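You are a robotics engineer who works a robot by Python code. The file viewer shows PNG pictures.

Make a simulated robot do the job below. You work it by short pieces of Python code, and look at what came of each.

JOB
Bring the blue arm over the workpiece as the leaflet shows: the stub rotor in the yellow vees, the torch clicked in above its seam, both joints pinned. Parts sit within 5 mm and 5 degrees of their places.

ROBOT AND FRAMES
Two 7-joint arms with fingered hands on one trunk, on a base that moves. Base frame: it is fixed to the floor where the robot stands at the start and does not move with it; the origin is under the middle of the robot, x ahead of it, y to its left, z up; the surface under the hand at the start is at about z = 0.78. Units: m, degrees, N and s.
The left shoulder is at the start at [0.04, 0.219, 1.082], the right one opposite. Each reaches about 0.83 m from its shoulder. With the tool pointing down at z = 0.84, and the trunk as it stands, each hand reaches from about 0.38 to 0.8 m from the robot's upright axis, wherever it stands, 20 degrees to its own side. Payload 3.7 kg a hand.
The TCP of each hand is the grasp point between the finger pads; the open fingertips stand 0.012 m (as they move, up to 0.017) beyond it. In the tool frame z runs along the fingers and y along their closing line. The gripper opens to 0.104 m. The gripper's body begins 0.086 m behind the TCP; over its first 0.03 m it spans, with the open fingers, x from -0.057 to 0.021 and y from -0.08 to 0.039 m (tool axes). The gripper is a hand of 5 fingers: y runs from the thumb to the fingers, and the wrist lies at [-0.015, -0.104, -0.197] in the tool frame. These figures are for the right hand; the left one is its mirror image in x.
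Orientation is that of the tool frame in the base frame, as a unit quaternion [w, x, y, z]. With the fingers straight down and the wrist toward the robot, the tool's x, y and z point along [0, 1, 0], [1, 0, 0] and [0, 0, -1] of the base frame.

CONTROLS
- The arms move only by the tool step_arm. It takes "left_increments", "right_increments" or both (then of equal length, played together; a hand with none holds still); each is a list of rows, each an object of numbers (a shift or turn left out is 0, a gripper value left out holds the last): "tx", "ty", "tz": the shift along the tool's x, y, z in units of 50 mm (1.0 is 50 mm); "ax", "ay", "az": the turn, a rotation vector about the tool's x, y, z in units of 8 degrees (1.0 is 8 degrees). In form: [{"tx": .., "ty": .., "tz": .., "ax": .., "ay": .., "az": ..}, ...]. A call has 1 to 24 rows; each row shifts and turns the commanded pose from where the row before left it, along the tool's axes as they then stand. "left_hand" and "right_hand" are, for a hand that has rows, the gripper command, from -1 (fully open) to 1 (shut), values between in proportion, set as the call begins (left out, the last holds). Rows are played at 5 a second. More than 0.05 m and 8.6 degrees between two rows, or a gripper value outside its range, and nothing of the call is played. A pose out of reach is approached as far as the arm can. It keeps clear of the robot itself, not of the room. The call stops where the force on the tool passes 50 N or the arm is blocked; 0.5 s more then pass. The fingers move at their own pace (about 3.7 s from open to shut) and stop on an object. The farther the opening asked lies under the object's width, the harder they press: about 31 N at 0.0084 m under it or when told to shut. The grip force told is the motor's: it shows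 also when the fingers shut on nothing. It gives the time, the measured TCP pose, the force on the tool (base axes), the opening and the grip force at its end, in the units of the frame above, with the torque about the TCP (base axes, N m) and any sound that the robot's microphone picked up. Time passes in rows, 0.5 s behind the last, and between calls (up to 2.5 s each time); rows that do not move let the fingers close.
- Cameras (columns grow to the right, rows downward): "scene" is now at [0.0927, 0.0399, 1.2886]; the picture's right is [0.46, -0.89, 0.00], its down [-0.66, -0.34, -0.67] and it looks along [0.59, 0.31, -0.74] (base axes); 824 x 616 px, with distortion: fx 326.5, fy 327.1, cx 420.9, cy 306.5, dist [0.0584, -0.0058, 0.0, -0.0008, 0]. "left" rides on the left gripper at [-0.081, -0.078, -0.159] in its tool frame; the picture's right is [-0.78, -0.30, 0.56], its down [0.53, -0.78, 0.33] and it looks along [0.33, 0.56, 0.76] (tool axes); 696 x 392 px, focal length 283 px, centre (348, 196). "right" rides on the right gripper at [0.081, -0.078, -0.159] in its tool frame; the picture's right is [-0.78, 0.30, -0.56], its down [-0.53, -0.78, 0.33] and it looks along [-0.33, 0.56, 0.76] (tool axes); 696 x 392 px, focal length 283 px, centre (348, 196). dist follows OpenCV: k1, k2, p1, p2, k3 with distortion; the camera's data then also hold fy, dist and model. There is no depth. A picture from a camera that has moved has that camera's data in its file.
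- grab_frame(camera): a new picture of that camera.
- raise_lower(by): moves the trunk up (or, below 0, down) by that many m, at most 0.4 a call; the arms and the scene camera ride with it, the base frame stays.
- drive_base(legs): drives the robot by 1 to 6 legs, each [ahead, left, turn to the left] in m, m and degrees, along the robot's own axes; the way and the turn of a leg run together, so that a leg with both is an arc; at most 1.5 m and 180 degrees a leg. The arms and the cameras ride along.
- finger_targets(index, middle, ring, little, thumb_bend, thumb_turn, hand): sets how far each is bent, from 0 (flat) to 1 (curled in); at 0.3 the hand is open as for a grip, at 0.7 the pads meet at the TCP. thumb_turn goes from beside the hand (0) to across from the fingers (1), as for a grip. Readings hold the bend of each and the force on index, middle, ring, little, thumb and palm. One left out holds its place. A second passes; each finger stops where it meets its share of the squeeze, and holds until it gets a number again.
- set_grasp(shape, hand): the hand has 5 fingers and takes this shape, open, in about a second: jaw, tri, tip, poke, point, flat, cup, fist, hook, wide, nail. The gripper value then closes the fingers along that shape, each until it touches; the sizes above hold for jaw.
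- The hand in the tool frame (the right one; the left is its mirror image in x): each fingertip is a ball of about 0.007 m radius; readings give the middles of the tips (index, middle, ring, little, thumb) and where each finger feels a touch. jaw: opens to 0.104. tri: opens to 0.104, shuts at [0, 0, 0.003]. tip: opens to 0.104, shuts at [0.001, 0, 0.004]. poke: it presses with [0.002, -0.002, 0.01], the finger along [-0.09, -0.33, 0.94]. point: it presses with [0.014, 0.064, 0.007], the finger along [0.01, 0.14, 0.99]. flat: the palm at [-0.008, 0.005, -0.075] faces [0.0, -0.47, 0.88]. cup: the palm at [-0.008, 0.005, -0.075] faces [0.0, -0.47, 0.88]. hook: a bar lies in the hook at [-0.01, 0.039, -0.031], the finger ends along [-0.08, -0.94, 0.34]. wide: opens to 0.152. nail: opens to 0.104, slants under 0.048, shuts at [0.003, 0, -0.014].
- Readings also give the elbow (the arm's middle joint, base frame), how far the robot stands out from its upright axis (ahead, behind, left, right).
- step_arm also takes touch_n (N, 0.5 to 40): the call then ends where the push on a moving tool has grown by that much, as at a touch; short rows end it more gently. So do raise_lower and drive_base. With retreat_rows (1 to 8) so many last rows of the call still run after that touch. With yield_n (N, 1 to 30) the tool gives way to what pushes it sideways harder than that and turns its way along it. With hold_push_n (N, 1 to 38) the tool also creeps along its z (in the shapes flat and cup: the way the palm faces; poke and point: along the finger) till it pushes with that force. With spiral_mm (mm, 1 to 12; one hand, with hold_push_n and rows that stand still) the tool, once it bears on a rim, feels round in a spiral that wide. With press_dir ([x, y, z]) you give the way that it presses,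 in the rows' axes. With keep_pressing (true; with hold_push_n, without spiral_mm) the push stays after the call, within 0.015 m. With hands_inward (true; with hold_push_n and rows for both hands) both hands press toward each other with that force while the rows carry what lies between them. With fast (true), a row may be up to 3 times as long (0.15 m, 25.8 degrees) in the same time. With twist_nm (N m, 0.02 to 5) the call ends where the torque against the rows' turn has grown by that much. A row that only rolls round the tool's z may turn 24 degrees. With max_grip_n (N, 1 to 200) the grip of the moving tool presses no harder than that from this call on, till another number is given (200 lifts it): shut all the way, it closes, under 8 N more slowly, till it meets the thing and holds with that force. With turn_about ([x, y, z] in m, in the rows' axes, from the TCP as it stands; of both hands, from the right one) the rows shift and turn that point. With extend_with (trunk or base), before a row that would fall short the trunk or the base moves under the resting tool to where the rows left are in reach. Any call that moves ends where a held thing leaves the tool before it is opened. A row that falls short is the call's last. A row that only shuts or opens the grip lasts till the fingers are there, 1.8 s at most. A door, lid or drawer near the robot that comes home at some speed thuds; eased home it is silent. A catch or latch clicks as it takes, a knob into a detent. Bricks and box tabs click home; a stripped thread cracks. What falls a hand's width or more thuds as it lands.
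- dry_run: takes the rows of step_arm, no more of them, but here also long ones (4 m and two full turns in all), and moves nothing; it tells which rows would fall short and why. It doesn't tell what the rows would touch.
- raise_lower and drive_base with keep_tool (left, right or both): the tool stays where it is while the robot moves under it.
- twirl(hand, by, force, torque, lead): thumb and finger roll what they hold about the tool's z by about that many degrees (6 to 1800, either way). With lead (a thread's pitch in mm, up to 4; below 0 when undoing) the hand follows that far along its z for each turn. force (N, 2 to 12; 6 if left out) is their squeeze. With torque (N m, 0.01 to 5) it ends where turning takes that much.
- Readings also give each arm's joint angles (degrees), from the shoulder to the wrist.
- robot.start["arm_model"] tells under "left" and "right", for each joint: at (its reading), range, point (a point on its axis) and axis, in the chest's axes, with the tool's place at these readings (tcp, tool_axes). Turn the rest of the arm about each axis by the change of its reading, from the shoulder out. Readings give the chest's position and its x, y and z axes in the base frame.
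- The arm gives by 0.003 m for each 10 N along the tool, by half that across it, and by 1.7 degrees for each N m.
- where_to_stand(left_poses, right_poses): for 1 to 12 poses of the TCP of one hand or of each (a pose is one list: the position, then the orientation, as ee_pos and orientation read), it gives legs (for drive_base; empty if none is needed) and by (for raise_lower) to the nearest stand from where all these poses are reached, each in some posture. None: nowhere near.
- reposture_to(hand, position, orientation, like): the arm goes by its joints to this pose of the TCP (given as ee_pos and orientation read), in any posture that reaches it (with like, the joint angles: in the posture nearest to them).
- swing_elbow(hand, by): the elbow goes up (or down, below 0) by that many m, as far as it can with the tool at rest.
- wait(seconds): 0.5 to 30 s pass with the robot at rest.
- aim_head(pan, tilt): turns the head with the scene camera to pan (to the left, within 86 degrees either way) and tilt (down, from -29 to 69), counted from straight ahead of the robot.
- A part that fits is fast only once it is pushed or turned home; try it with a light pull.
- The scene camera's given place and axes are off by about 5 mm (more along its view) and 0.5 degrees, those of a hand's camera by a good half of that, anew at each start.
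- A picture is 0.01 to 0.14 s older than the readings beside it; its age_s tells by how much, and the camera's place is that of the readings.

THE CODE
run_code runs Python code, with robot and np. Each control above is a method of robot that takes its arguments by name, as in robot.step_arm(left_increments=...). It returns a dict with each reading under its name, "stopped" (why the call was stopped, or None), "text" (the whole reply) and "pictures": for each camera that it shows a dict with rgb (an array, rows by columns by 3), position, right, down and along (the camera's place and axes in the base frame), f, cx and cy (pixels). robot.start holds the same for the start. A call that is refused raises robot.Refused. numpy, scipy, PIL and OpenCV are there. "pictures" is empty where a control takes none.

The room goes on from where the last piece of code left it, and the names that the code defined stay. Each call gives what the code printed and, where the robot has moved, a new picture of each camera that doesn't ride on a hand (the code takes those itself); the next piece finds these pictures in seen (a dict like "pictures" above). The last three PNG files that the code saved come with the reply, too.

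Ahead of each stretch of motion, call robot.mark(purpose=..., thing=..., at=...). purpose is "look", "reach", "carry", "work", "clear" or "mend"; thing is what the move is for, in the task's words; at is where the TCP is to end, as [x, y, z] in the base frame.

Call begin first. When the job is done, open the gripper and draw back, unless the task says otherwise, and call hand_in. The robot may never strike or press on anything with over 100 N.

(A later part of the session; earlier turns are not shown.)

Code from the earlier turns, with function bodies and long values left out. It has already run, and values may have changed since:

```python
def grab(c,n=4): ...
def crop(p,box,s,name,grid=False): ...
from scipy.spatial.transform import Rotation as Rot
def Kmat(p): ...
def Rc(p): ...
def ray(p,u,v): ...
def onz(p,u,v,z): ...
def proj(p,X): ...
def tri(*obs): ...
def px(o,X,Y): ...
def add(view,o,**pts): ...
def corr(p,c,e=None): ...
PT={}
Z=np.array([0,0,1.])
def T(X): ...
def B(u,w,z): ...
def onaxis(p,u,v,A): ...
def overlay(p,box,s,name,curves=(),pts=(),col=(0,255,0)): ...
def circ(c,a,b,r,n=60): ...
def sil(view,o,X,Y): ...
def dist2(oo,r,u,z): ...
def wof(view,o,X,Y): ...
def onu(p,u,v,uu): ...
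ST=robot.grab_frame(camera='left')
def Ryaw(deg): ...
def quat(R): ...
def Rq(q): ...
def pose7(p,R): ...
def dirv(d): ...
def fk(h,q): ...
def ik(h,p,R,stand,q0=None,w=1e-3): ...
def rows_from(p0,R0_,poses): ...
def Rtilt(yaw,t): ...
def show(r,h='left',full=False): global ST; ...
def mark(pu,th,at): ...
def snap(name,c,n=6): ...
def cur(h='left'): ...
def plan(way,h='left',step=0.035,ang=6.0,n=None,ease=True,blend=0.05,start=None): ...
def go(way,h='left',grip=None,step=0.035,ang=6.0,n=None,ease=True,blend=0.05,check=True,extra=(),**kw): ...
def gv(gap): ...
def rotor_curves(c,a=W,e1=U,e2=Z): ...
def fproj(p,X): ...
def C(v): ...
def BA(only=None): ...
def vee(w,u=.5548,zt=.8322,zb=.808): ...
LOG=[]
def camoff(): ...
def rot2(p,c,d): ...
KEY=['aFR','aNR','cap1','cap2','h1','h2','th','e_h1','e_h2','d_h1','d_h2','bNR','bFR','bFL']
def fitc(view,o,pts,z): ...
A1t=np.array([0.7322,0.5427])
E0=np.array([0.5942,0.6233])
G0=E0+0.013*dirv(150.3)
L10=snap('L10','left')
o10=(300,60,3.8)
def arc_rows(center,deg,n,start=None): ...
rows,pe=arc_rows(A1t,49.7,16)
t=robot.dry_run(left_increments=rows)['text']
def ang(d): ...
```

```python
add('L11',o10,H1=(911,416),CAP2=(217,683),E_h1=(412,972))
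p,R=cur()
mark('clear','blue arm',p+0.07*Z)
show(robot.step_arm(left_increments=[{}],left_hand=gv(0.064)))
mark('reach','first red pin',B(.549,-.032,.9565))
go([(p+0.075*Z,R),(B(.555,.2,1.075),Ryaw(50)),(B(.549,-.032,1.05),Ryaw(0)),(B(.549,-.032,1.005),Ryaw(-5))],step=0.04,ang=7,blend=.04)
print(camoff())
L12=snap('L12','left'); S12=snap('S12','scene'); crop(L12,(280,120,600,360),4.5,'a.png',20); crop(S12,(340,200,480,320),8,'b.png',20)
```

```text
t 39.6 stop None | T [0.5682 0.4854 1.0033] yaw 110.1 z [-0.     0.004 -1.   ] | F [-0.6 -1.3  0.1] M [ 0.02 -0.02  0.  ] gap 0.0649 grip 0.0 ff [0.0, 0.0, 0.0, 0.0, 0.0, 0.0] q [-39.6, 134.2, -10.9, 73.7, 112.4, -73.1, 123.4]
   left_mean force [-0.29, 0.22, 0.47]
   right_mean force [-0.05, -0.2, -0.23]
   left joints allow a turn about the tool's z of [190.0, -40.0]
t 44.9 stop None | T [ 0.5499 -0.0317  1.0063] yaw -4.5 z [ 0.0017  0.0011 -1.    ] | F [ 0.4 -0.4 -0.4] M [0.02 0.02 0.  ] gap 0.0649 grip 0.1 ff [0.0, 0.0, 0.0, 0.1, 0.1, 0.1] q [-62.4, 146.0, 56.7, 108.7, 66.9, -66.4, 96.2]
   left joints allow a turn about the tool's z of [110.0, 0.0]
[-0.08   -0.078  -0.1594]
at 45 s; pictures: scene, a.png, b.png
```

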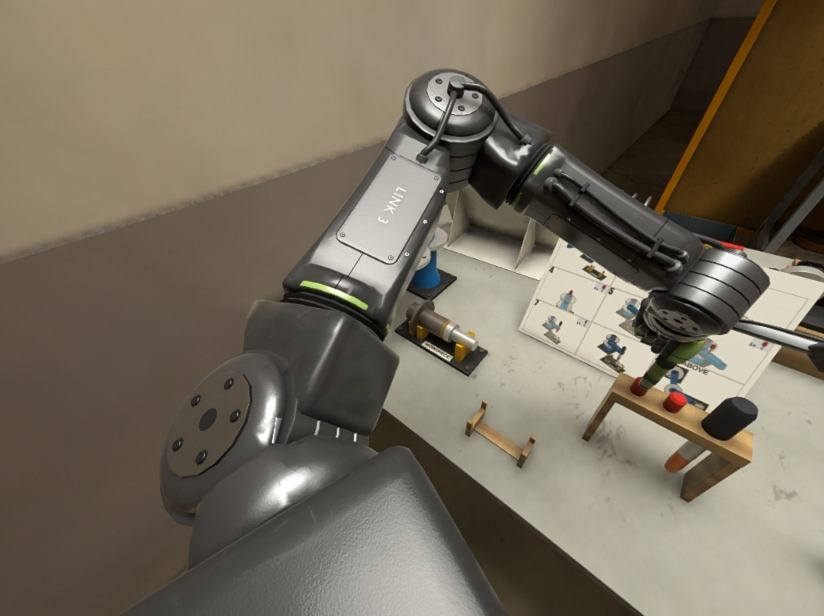

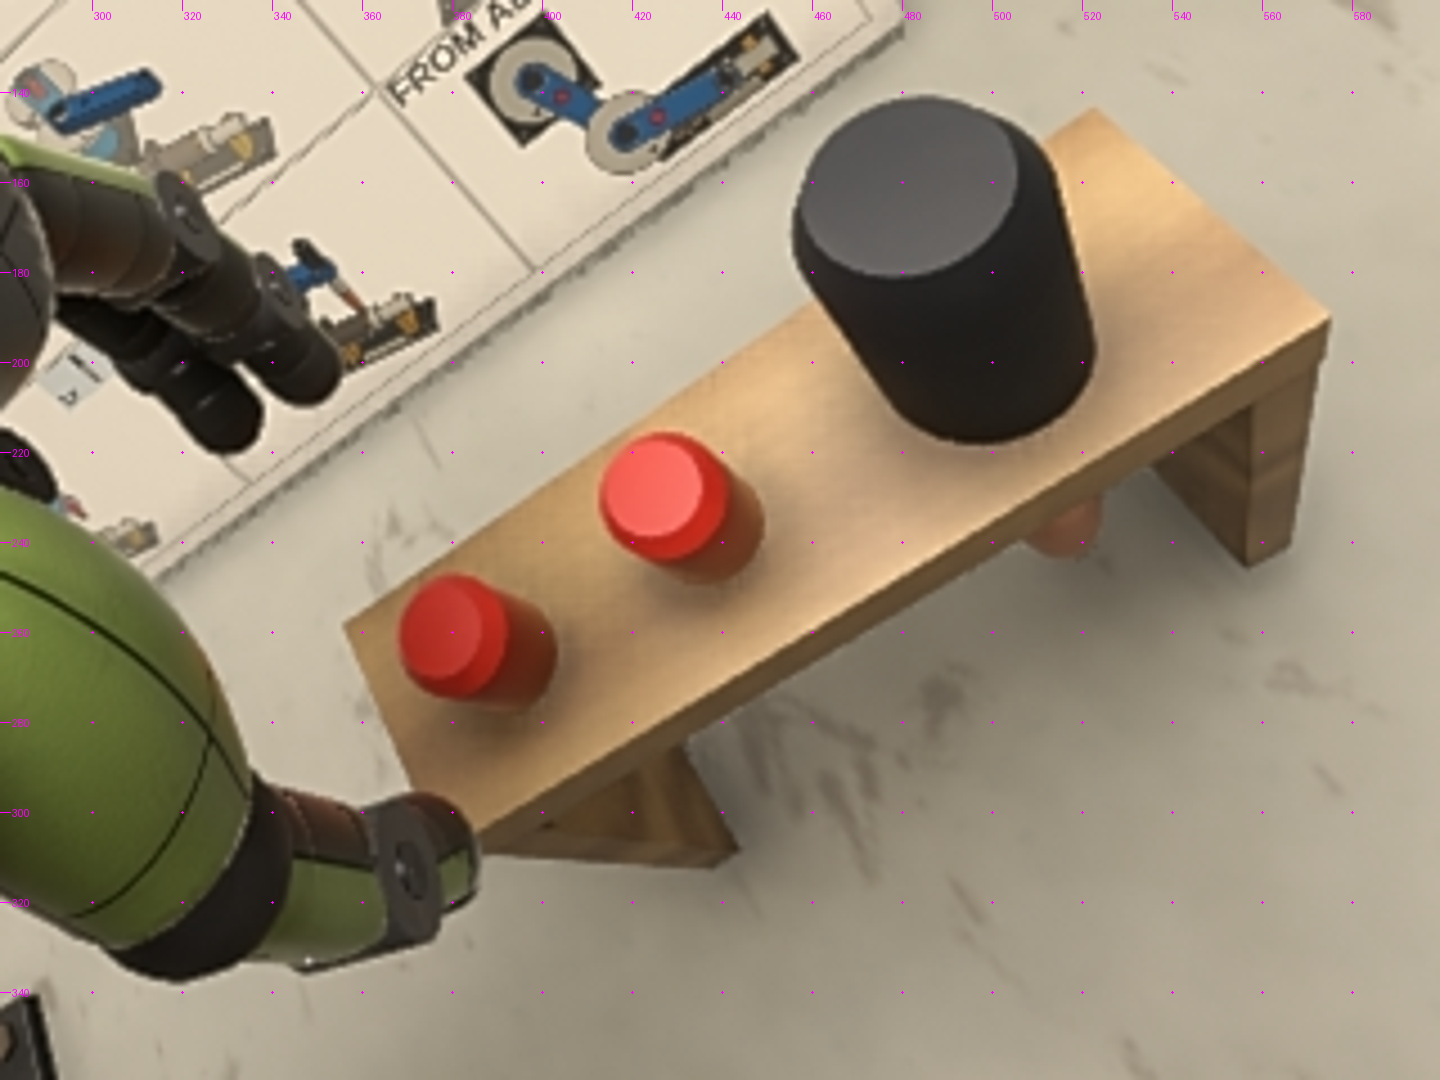

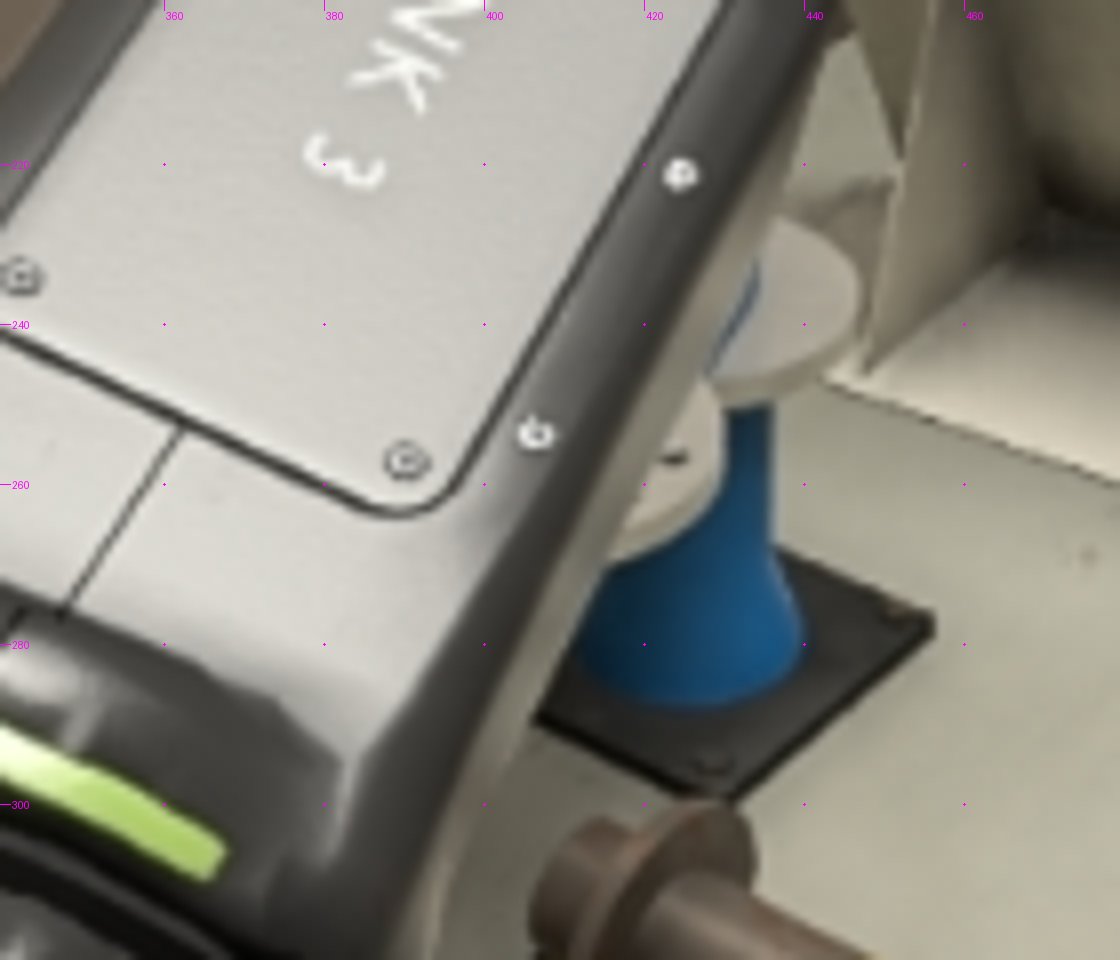

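```python
o12=(280,120,4.5)
add('L12',o12,pin1=(442,631),pin2=(653,488),torch=(908,187),rFL=(342,626),rFR=(1096,107),rNR=(1331,316),fNL=(712,868),fNR=(1291,544))
BA(['pin1','pin2','torch','rFL','rFR','rNR','rNL','fNL','fNR','cap1','h1'])
print('pin r',fitc('L12',o12,[(600,497),(665,432),(728,495),(662,560),(620,450),(710,540)],PT['pin2'][2]-.003))
print('pin base',fitc('L12',o12,[(764,522),(752,560),(715,581),(685,577),(755,493)],PT['rFL'][2]))
print('torch top',fitc('L12',o12,[(800,205),(920,97),(1017,175),(895,277)],PT['torch'][2]))
print('torch base',fitc('L12',o12,[(900,403),(940,434),(985,443),(1045,425),(1085,385),(1096,345)],PT['rFL'][2]))
g=PT['pin1']-0.009*Z
print(robot.dry_run(left_increments=rows_from(*cur(),[(g,Ryaw(-5)),(g+.07*Z,Ryaw(-5))]))['text'].split('\n')[0])
print(robot.dry_run(left_increments=rows_from(*cur(),[(g,Ryaw(-15)),(g+.07*Z,Ryaw(-15))]))['text'].split('\n')[0])
print(ST['left_elbow'])
```

```text
pin1 [ 0.5495 -0.0316  0.9677] {'S0': 0.2, 'S1': 0.5, 'L0': 0.4, 'R0': 0.1, 'L2': 0.4, 'L12': 0.5}
pin2 [ 0.5495 -0.0766  0.9678] {'S0': 0.4, 'S1': 0.8, 'L0': 0.2, 'R0': 0.2, 'L2': 0.6, 'L12': 0.6}
torch [ 0.5488 -0.1318  1.0057] {'S0': 0.4, 'R0': 0.7, 'L2': 1.2, 'L12': 0.2}
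rNL [ 0.5244 -0.0019  0.9412] {'S0': 0.6, 'S1': 0.4, 'L0': 0.1, 'R0': 0.3, 'L2': 0.3}
rFL [ 0.5745 -0.0019  0.9408] {'S0': 0.2, 'S1': 0.6, 'L0': 0.1, 'R0': 0.5, 'L2': 0.7, 'L12': 0.3}
rNR [ 0.5245 -0.1716  0.9402] {'S0': 0.2, 'S1': 0.5, 'L0': 0.3, 'R0': 0.2, 'L2': 0.5, 'L12': 0.3}
rFR [ 0.5734 -0.1716  0.9416] {'S0': 0.3, 'S1': 0.2, 'R0': 0.2, 'L12': 0.1}
fNL [ 0.5254 -0.0027  0.7818] {'S0': 0.5, 'S1': 0.3, 'L0': 0.3, 'R0': 0.1, 'L3': 0.3, 'L2': 0.7, 'L12': 0.7}
fNR [ 0.5245 -0.171   0.7823] {'S0': 0.2, 'S1': 0.1, 'R0': 0.1, 'L12': 0.1}
cap1 [0.7324 0.5419 0.9772] {'L8': 0.6, 'S2': 0.1, 'S1': 0.1, 'S0': 0.2, 'L9': 0.5, 'L10': 0.3, 'L11': 0.2}
h1 [0.6913 0.5655 0.974 ] {'S2': 0.1, 'S1': 0.1, 'S0': 0.1, 'L9': 0.1, 'L10': 0.1}
{'scene': array([ 0.0013, -0.0005,  0.001 ,  0.0025, -0.0069,  0.0018]), 'left': array([-0.0003, -0.0027, -0.0043,  0.0003,  0.0033, -0.0049]), 'right': array([ 0.0015, -0.0015, -0.0012, -0.002 ,  0.0035, -0.0017])}
pin r (array([ 0.5493, -0.0768,  0.0111]), array([-0.1, -0.1, -0.1, -0. ,  0.2,  0.2]))
pin base (array([ 0.5497, -0.0769,  0.0103]), array([-0.1,  0. ,  0. , -0. ,  0.1]))
torch top (array([ 0.5493, -0.1315,  0.013 ]), array([ 0.1, -0.1,  0.1, -0.1]))
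torch base (array([ 0.5486, -0.132 ,  0.016 ]), array([-0.1,  0.1,  0.2, -0.2, -0.1,  0.2]))
left hand would fall short: row 1 (row 1: joint 1, 2 at its end (1 is at the shoulder); short by 0.006 m and 0.0 degrees; another posture of the arm reaches the last pose; with extend_with the robot looks for a place from which the rows are in reach)
every row is in reach
[0.2897, 0.3843, 1.3077]
at 45 s; pictures: scene
```

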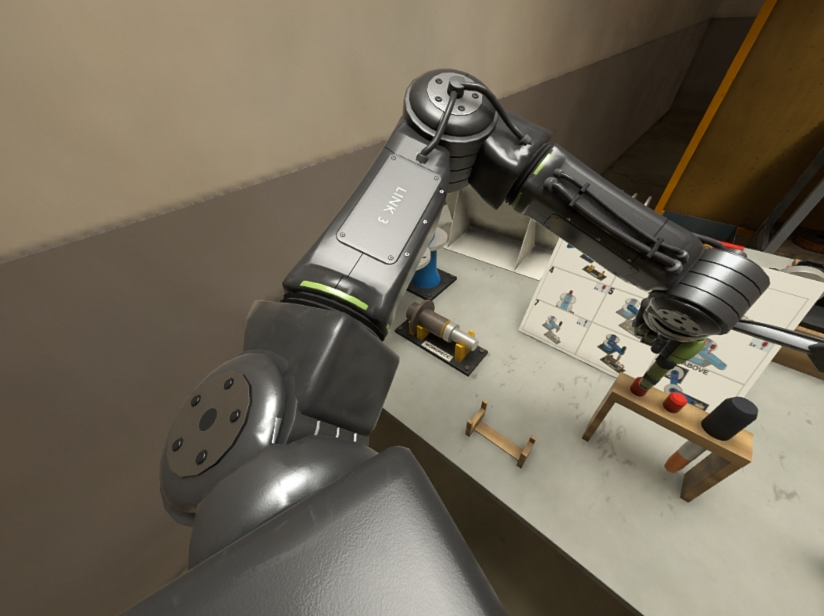

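```python
g=B(.5495,-.0317,.958)
mark('reach','first red pin',g)
go([(g,Ryaw(-24))],step=0.012,ang=5,grip=gv(0.042))
r=show(robot.step_arm(left_increments=[{}],left_hand=1,max_grip_n=15),full=True)
print(camoff())
L13=snap('L13','left'); crop(L13,(300,180,460,320),8,'a.png',20)
```

```text
t 46.6 stop None | T [ 0.5487 -0.0313  0.959 ] yaw -24.2 z [-0.0018 -0.0008 -1.    ] | F [ 0.9 -0.2 -0.1] M [-0.01 -0.02  0.01] gap 0.0404 grip 0.1 ff [0.0, 0.1, 0.0, 0.0, 0.0, 0.0] q [-66.9, 141.3, 52.9, 109.2, 59.5, -50.1, 81.2]
   left joints allow a turn about the tool's z of [30.0, -10.0]
t 48.5 stop None | T [ 0.5488 -0.0315  0.9595] yaw -24.1 z [-0.0037 -0.0016 -1.    ] | F [0.3 0.8 0.6] M [-0.03  0.    0.03] gap 0.0102 grip 10.8 ff [6.8, 4.5, 0.0, 0.0, 11.6, 0.1] q [-66.9, 141.3, 53.0, 109.2, 59.5, -50.2, 81.3]
   left_mean force [0.02, 0.01, 0.15]
   left_touch [[-0.0069, 0.0087, 0.0047], [0.0057, 0.008, 0.0034], None, None, [0.0004, -0.0112, 0.0033]]
   right_mean force [-0.18, 0.2, 0.17]
   left joints allow a turn about the tool's z of [30.0, -10.0]
[[-0.011, 0.0112, 0.005], [0.0084, 0.0128, 0.0036], [0.0252, -0.0069, -0.0603], [0.0359, -0.0077, -0.066], [0.0008, -0.0164, 0.0031]] [0.65, 0.66, 0.98, 1.0, 0.64, 1.0] [0.0024, -0.0002, 1.1911] [-0.0022, 0.0019, 0.1]
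[-0.0812 -0.0788 -0.158 ]
at 49 s; pictures: scene, a.png
```

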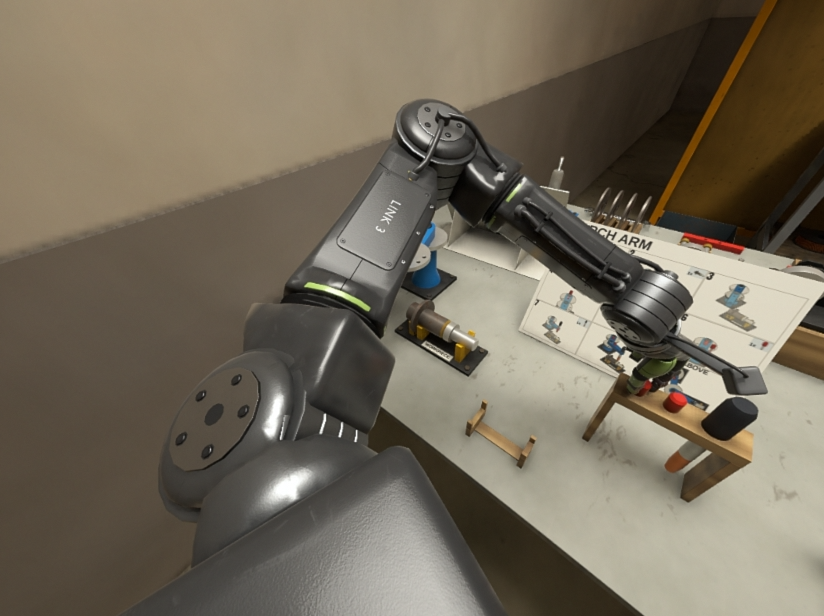

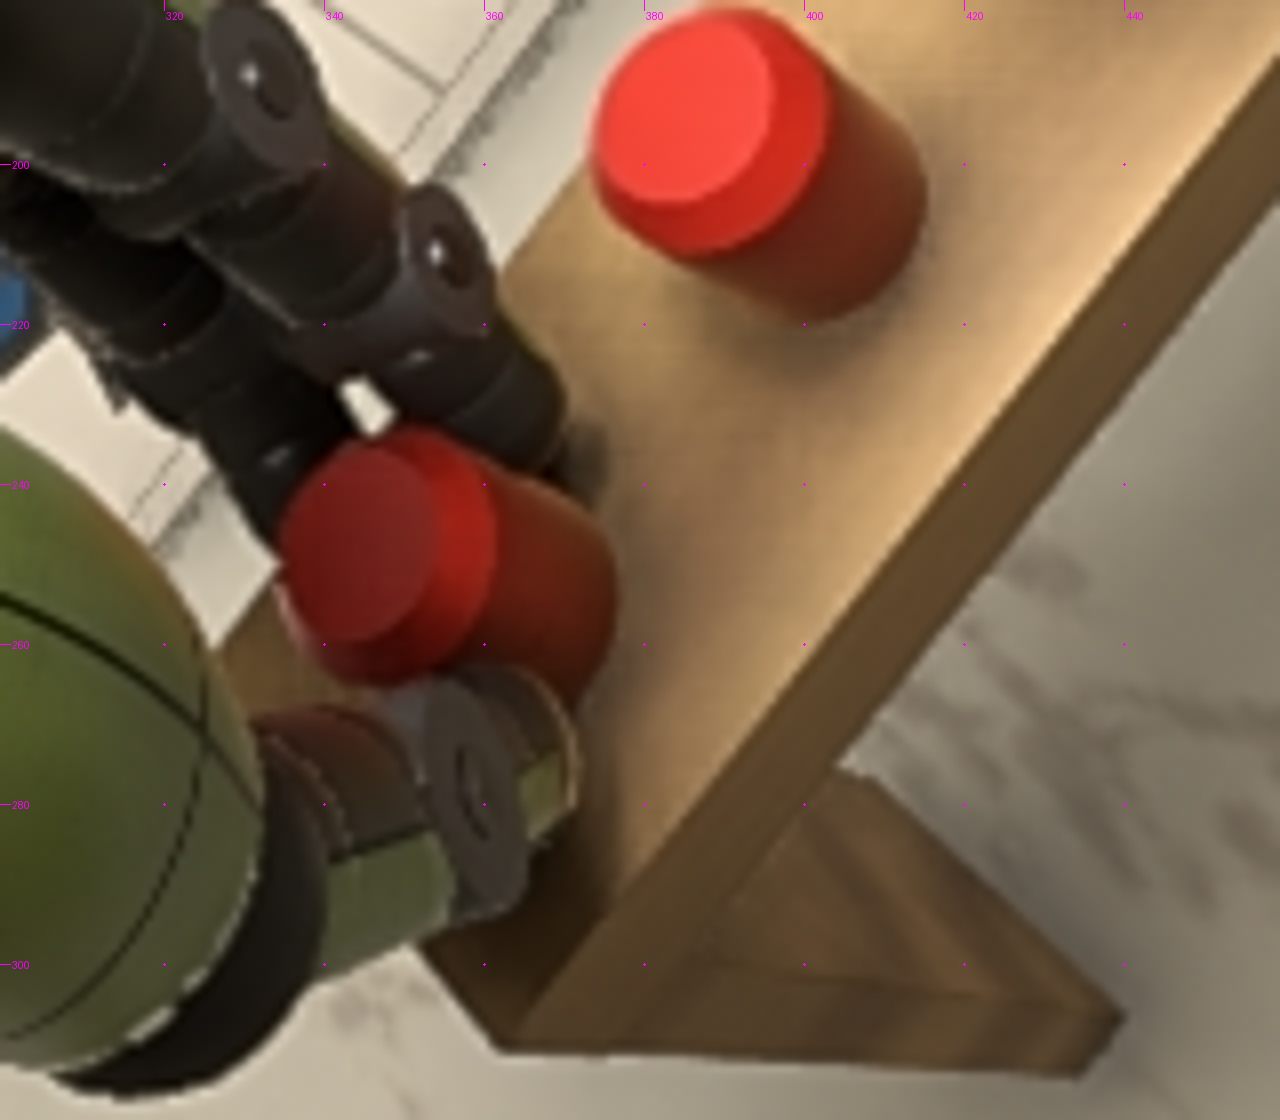

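```python
add('L13',(300,180,8),pin2=(682,112))
p,R=cur(); R=Ryaw(-24.1)
mark('carry','first red pin',B(.6875,.526,.993))
go([(p+0.075*Z,R)],step=0.012,max_grip_n=13)
print(ST['left_fingertips'],camoff())
L14=snap('L14','left'); crop(L14,(300,180,460,320),8,'a.png',20); S14=snap('S14','scene'); crop(S14,(590,310,710,420),9,'b.png',20);R14=snap('R14','right'); crop(R14,(0,0,696,392),2,'c.png',40)
```

```text
t 50.8 stop None | T [ 0.5489 -0.031   1.0338] yaw -24.1 z [-0.0037 -0.0016 -1.    ] | F [ 0.2 -0.7  0.4] M [ 0.01  0.01 -0.01] gap 0.0102 grip 10.7 ff [7.7, 4.1, 0.1, 0.0, 11.5, 0.0] q [-57.2, 140.4, 54.9, 109.2, 73.0, -53.4, 72.3]
   left_touch [[-0.0077, 0.0077, 0.0051], [0.0068, 0.0072, 0.004], None, None, [-0.0018, -0.0121, 0.0029]]
   left joints allow a turn about the tool's z of [90.0, -30.0]
[[-0.0097, 0.011, 0.0047], [0.0087, 0.0121, 0.0045], [0.0246, -0.0048, -0.0668], [0.0366, -0.007, -0.0716], [0.0001, -0.0172, 0.003]] [-0.081  -0.0769 -0.1599]
at 51 s; pictures: scene, a.png, b.png, c.png
```

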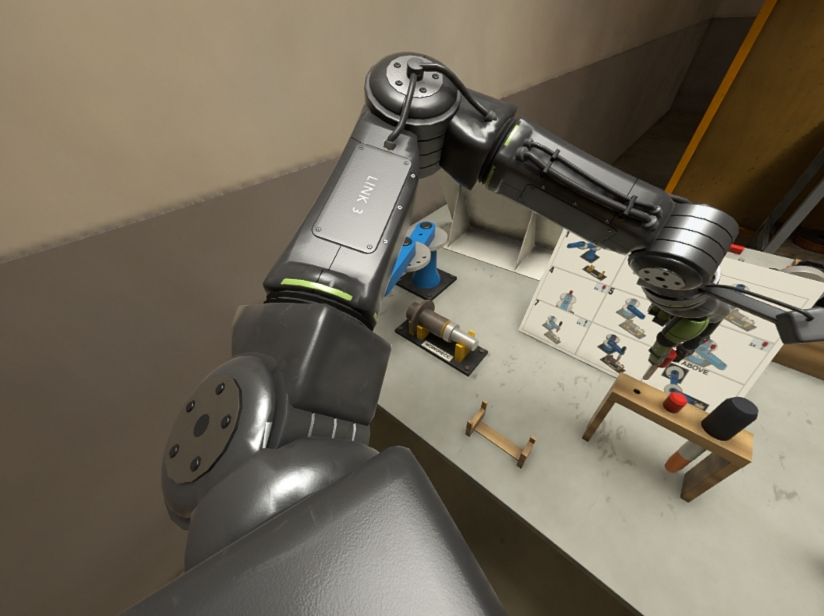

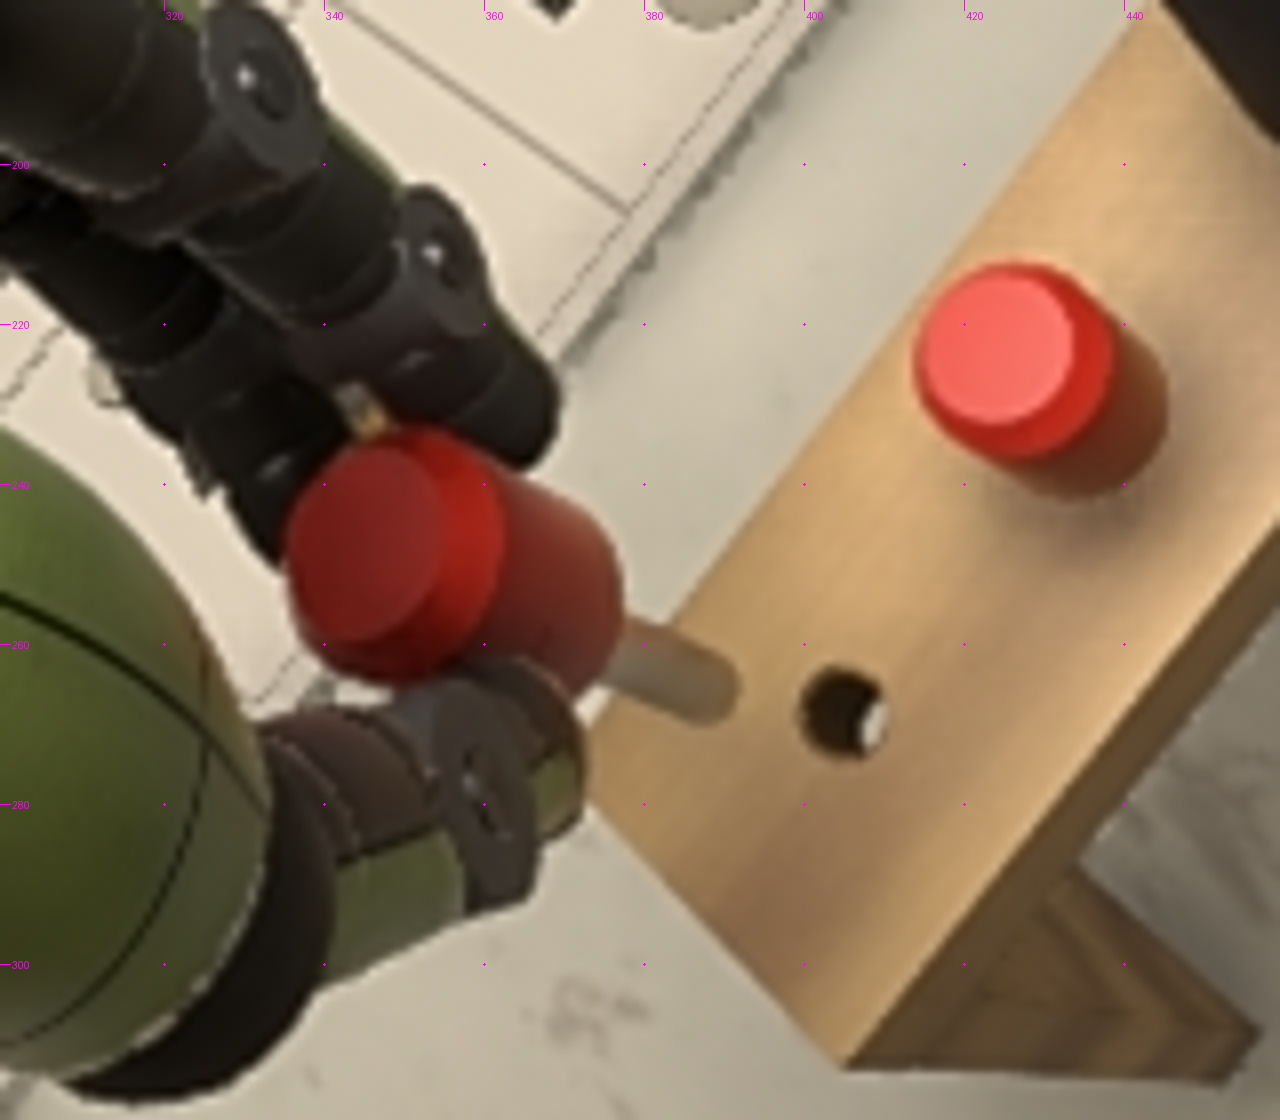

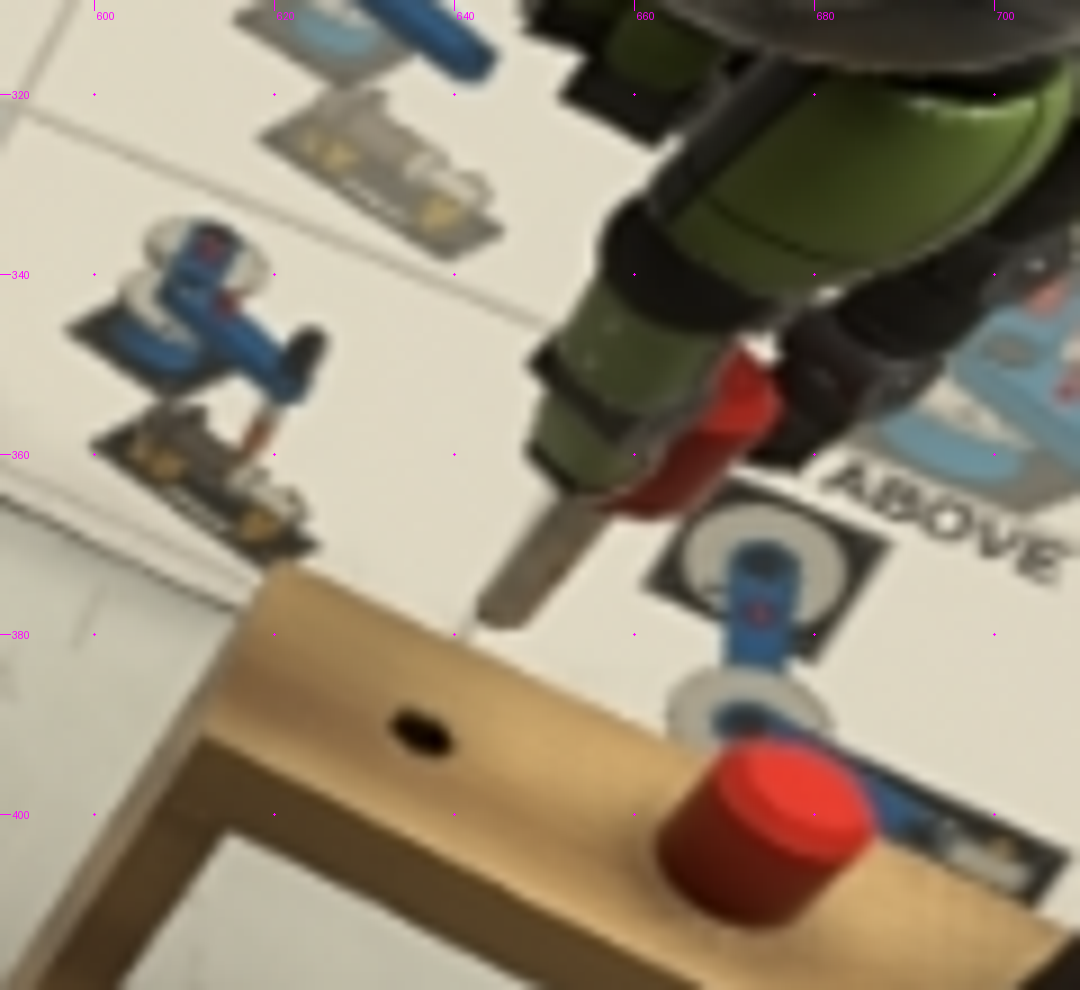

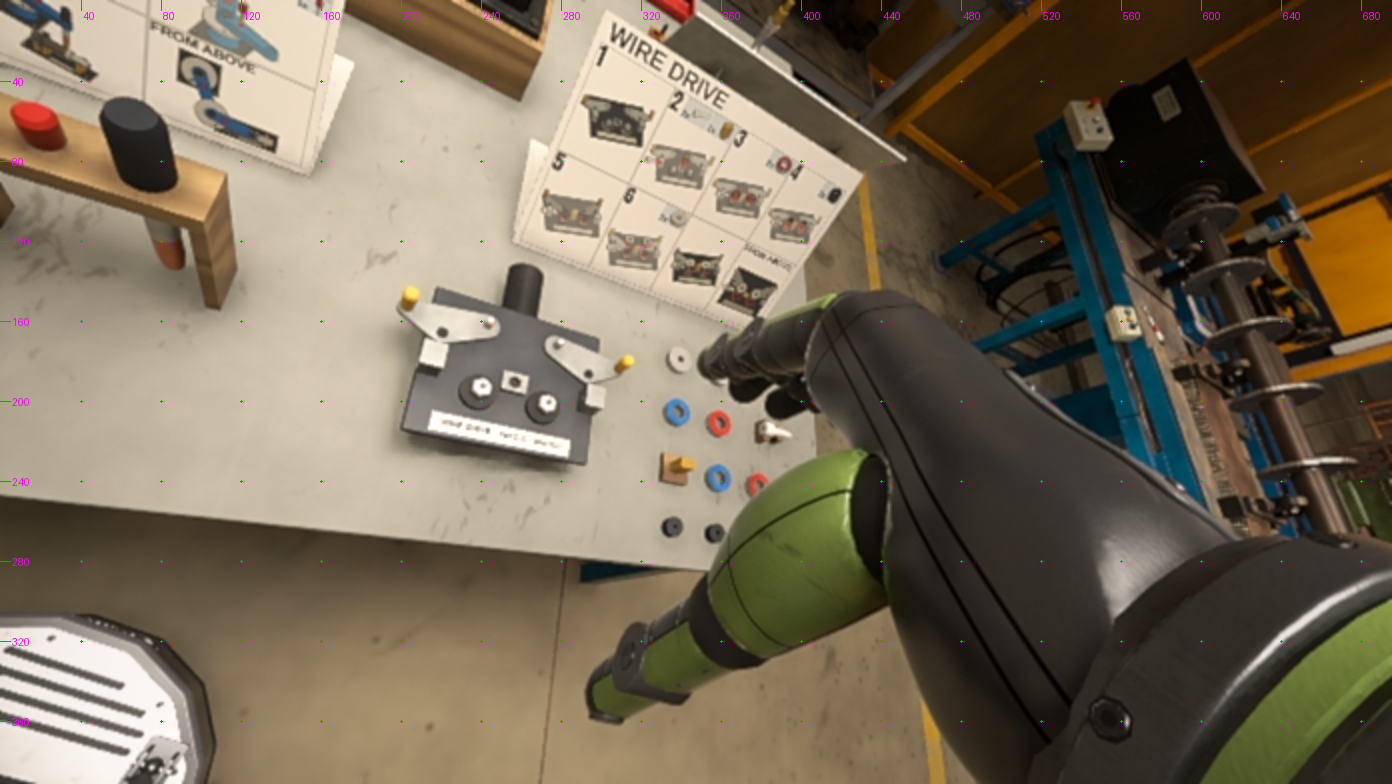

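```python
o14=(300,180,8)
add('L14',o14,pin2=(998,348),rh1=(843,712)); add('S14',(590,310,9),rh1=(421,733),pin2=(803,783))
p,R=cur()
tp=onaxis(C('L14'),*px(o14,706,683),PT['pin1']); tp2=onaxis(C('S14'),*px((590,310,9),498,615),PT['pin1'])
print(T(tp),T(tp2),R.T@(tp-p),R.T@(tp2-p))
H1=np.array([.6875,.526])
go([(B(.58,.08,1.075),Ryaw(-10)),(B(*H1,1.08),Ryaw(25)),(B(*H1,1.044),Ryaw(25))],step=0.035,blend=.04)
print(camoff())
L15=snap('L15','left'); crop(L15,(300,180,460,320),8,'a.png',20); S15=snap('S15','scene'); crop(S15,(370,170,470,270),9,'b.png',20)
```

```text
[ 0.5491 -0.0309  0.9785] [ 0.5496 -0.0308  0.9748] [0.0003 0.0004 0.0553] [0.0007 0.0008 0.059 ]
t 56.0 stop None | T [0.691  0.5252 1.0449] yaw 24.8 z [ 0.007   0.0017 -1.    ] | F [-0.2 -0.  -0.6] M [-0.01  0.04 -0.01] gap 0.0098 grip 8.8 ff [7.4, 3.6, 0.0, 0.0, 10.5, 0.0] q [-50.2, 106.3, 41.3, 52.9, 90.2, -53.3, 24.0]
   left_touch [[-0.0066, 0.009, 0.0054], [0.0058, 0.0085, 0.0044], None, None, [0.0003, -0.0121, 0.0033]]
   left joints allow a turn about the tool's z of [30.0, -60.0]
[-0.0797 -0.0795 -0.1595]
at 56 s; pictures: scene, a.png, b.png
```

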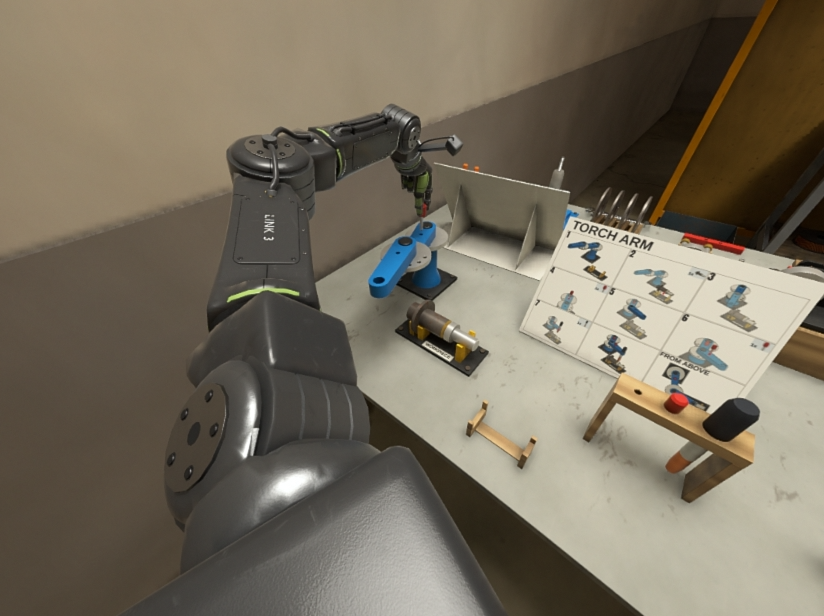

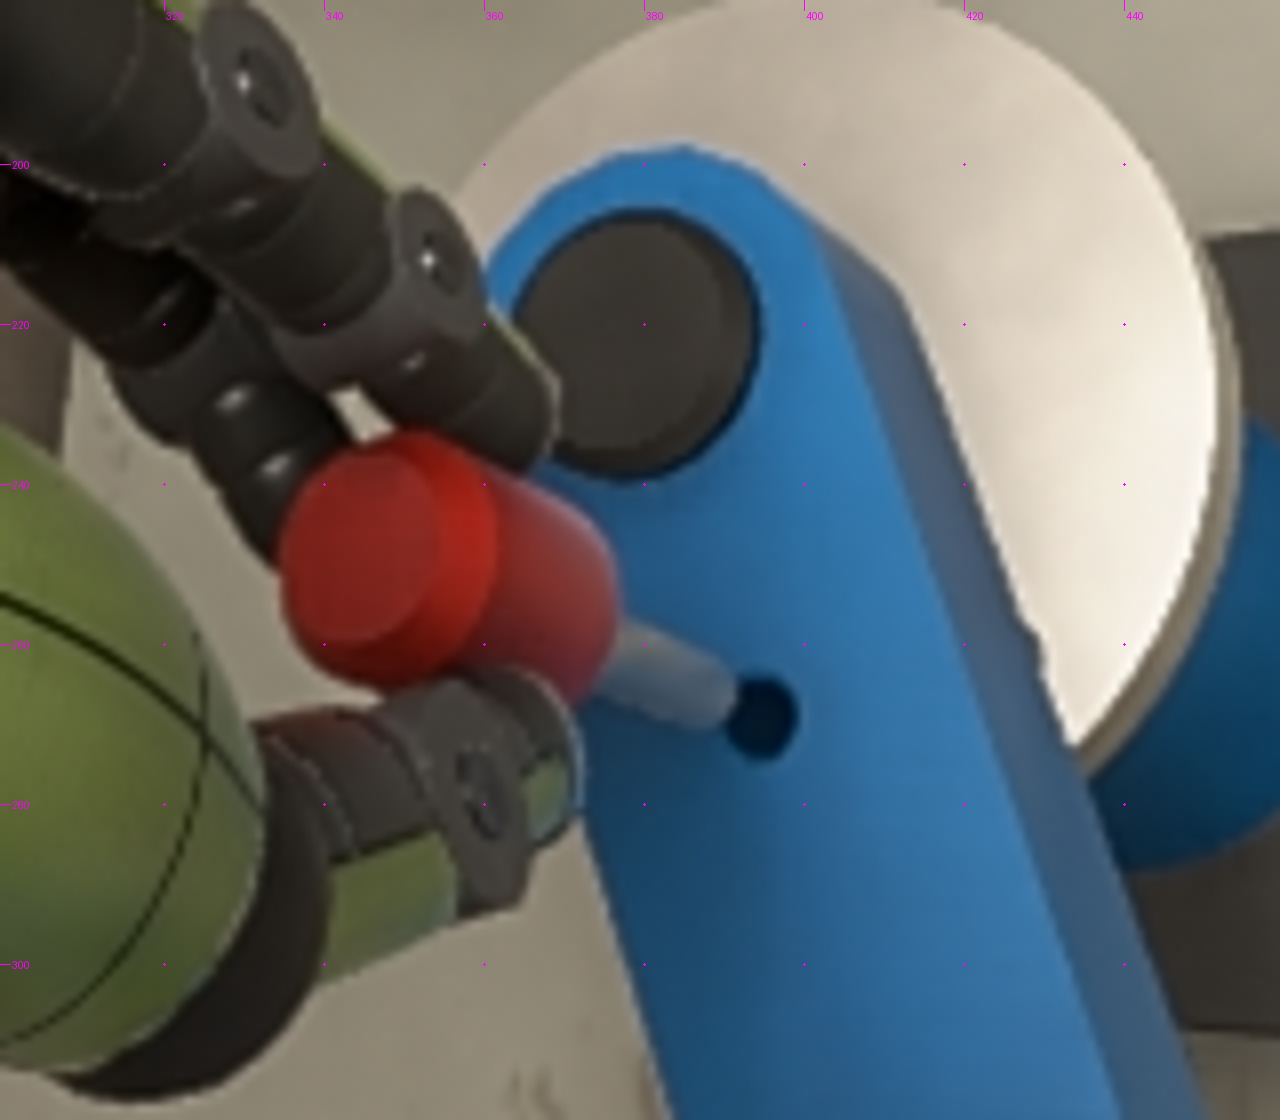

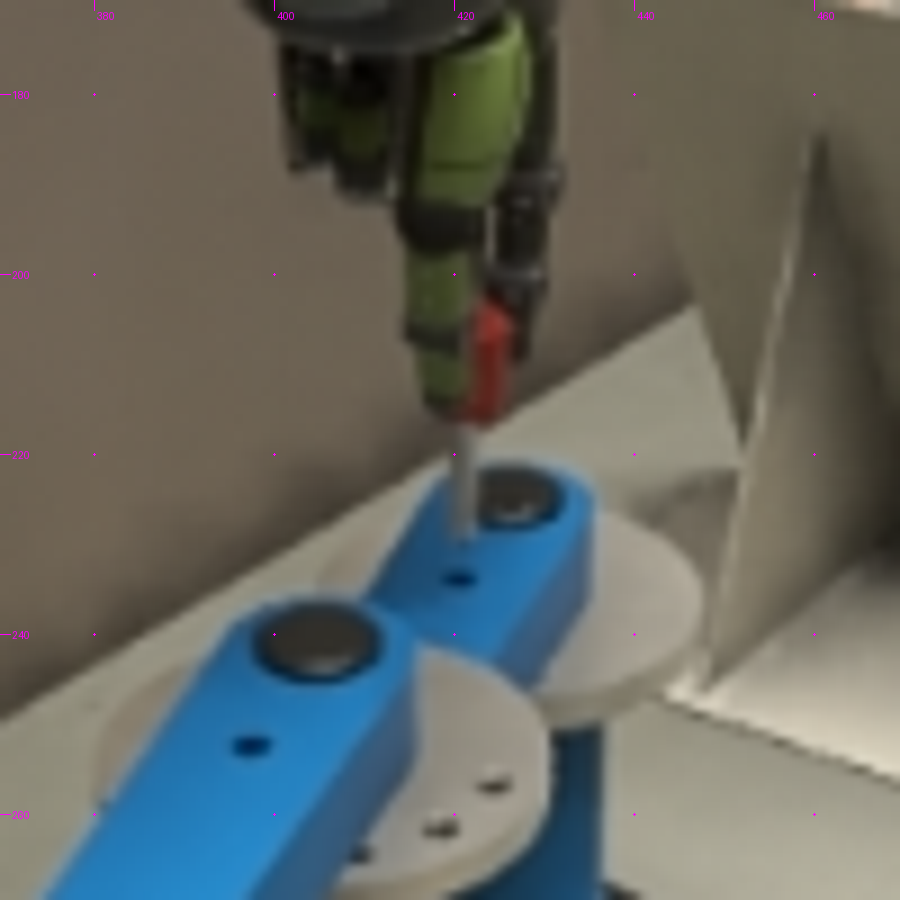

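```python
o15=(370,170,9)
add('L15',o14,H1=(761,717),cap1=(617,335)); add('S15',o15,H1=(459,579),CAP2=(317,638),cap1=(512,494),E_h1=(493,785),H2a=(251,746))
BA(['H1','cap1','CAP2','E_h1','rh1','pin1','pin2','torch'])
p,R=cur()
for dz in (.056,.0585):
    print('tip',T(onz(C('L15'),*px(o14,703,690),p[2]-dz)),T(onz(C('S15'),*px(o15,463,538),p[2]-dz)))
print('hole',T(onz(C('L15'),*px(o14,761,717),.974)),T(onz(C('S15'),*px(o15,459,579),.974)))
print('tri tip',T(tri((C('L15'),*px(o14,703,690)),(C('S15'),*px(o15,463,538)))[0]),'head',T(onz(C('L15'),*px(o14,360,547),p[2]+.0085)))
print('h2',T(onz(C('S15'),*px(o15,251,746),1.015)))
print(np.mean([l[0] for l in LOG],0),np.std([l[0] for l in LOG],0))
```

```text
pin1 [ 0.5496 -0.0318  0.9675] {'S0': 0.2, 'S1': 0.5, 'L0': 0.4, 'R0': 0.1, 'L2': 0.4, 'L12': 0.5}
pin2 [ 0.5497 -0.0769  0.9675] {'S0': 0.5, 'S1': 0.8, 'L0': 0.2, 'R0': 0.2, 'L2': 0.6, 'L12': 0.6, 'L13': 0.2, 'L14': 0.3, 'S14': 0.2}
torch [ 0.549  -0.132   1.0055] {'S0': 0.4, 'R0': 0.7, 'L2': 1.2, 'L12': 0.2}
cap1 [0.7323 0.542  0.9773] {'L8': 0.6, 'S2': 0.1, 'S1': 0.1, 'S0': 0.1, 'L9': 0.5, 'L10': 0.3, 'L11': 0.1, 'L15': 0.6, 'S15': 0.1}
H1 [0.6875 0.5256 0.9739] {'L11': 0.2, 'L15': 0.4, 'S15': 0.3}
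CAP2 [0.5809 0.4876 1.0185] {'L11': 0.0, 'S15': 0.1}
E_h1 [0.5969 0.4434 0.984 ] {'L11': 0.0, 'S15': 0.1}
rh1 [ 0.5501 -0.0318  0.9393] {'L14': 0.1, 'S14': 0.2}
{'scene': array([ 0.0012, -0.0003,  0.0008,  0.0027, -0.007 ,  0.002 ]), 'left': array([-0.0004, -0.0027, -0.0043,  0.0002,  0.0034, -0.0051]), 'right': array([ 0.0018, -0.0015, -0.0014, -0.002 ,  0.0035, -0.0017])}
tip [0.6881 0.5249 0.9889] [0.6857 0.5235 0.9889]
tip [0.6885 0.5262 0.9864] [0.6893 0.5263 0.9864]
hole [0.6875 0.5252 0.974 ] [0.6874 0.5264 0.974 ]
tri tip [0.6885 0.5258 0.987 ] head [0.6901 0.5249 1.0534]
h2 [0.5369 0.4712 1.015 ]
[-0.0806 -0.0789 -0.1593] [0.0006 0.001  0.0006]
at 56 s; pictures: none, as the robot has not moved
```

```python
def align(tip,head,hole,frac=0.7):
    # new TCP pose that stands the part upright with its tip over the hole
    p,R=cur(); a=(head-tip)/np.linalg.norm(head-tip); Q=Rot.from_rotvec(np.cross(a,Z)*frac).as_matrix()
    t2=np.array([hole[0],hole[1],tip[2]]); return t2+Q@(p-tip),Q@R
p2,R2_=align(B(.6885,.526,.9865),B(.6901,.5249,1.0534),B(.6875,.5254,0))
go([(p2-0.005*Z,R2_),(p2-0.056*Z,R2_)],step=0.005,touch_n=5,blend=.002)
print(camoff())
L16=snap('L16','left'); crop(L16,(300,180,460,320),8,'a.png',20); S16=snap('S16','scene'); crop(S16,(370,170,470,270),9,'b.png',20)
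```

```text
t 59.4 stop stopped in row 14 (left hand): the force on the tool changed by as much as was asked; the commanded pose now lies on the row's line, as far along as the tool got | T [0.6871 0.5261 0.9927] yaw 24.9 z [ 0.0245 -0.0088 -0.9997] | F [1.7 2.8 1.6] M [ 0.01 -0.01  0.  ] gap 0.0103 grip 12.5 ff [11.2, 7.0, 0.1, 0.0, 14.0, 0.0] q [-52.3, 105.4, 33.3, 55.7, 93.4, -43.6, 27.5]
   left_touch [[-0.0068, 0.0082, 0.0048], [0.0065, 0.0074, 0.0044], None, None, [0.0001, -0.0124, 0.0034]]
   left joints allow a turn about the tool's z of [30.0, -50.0]
   stopped in row 14 (left hand) the force on the tool changed by as much as was asked; the commanded pose now lies on the row's line, as far along as the tool got
[-0.0821 -0.0774 -0.1589]
at 59 s; pictures: scene, a.png, b.png
```

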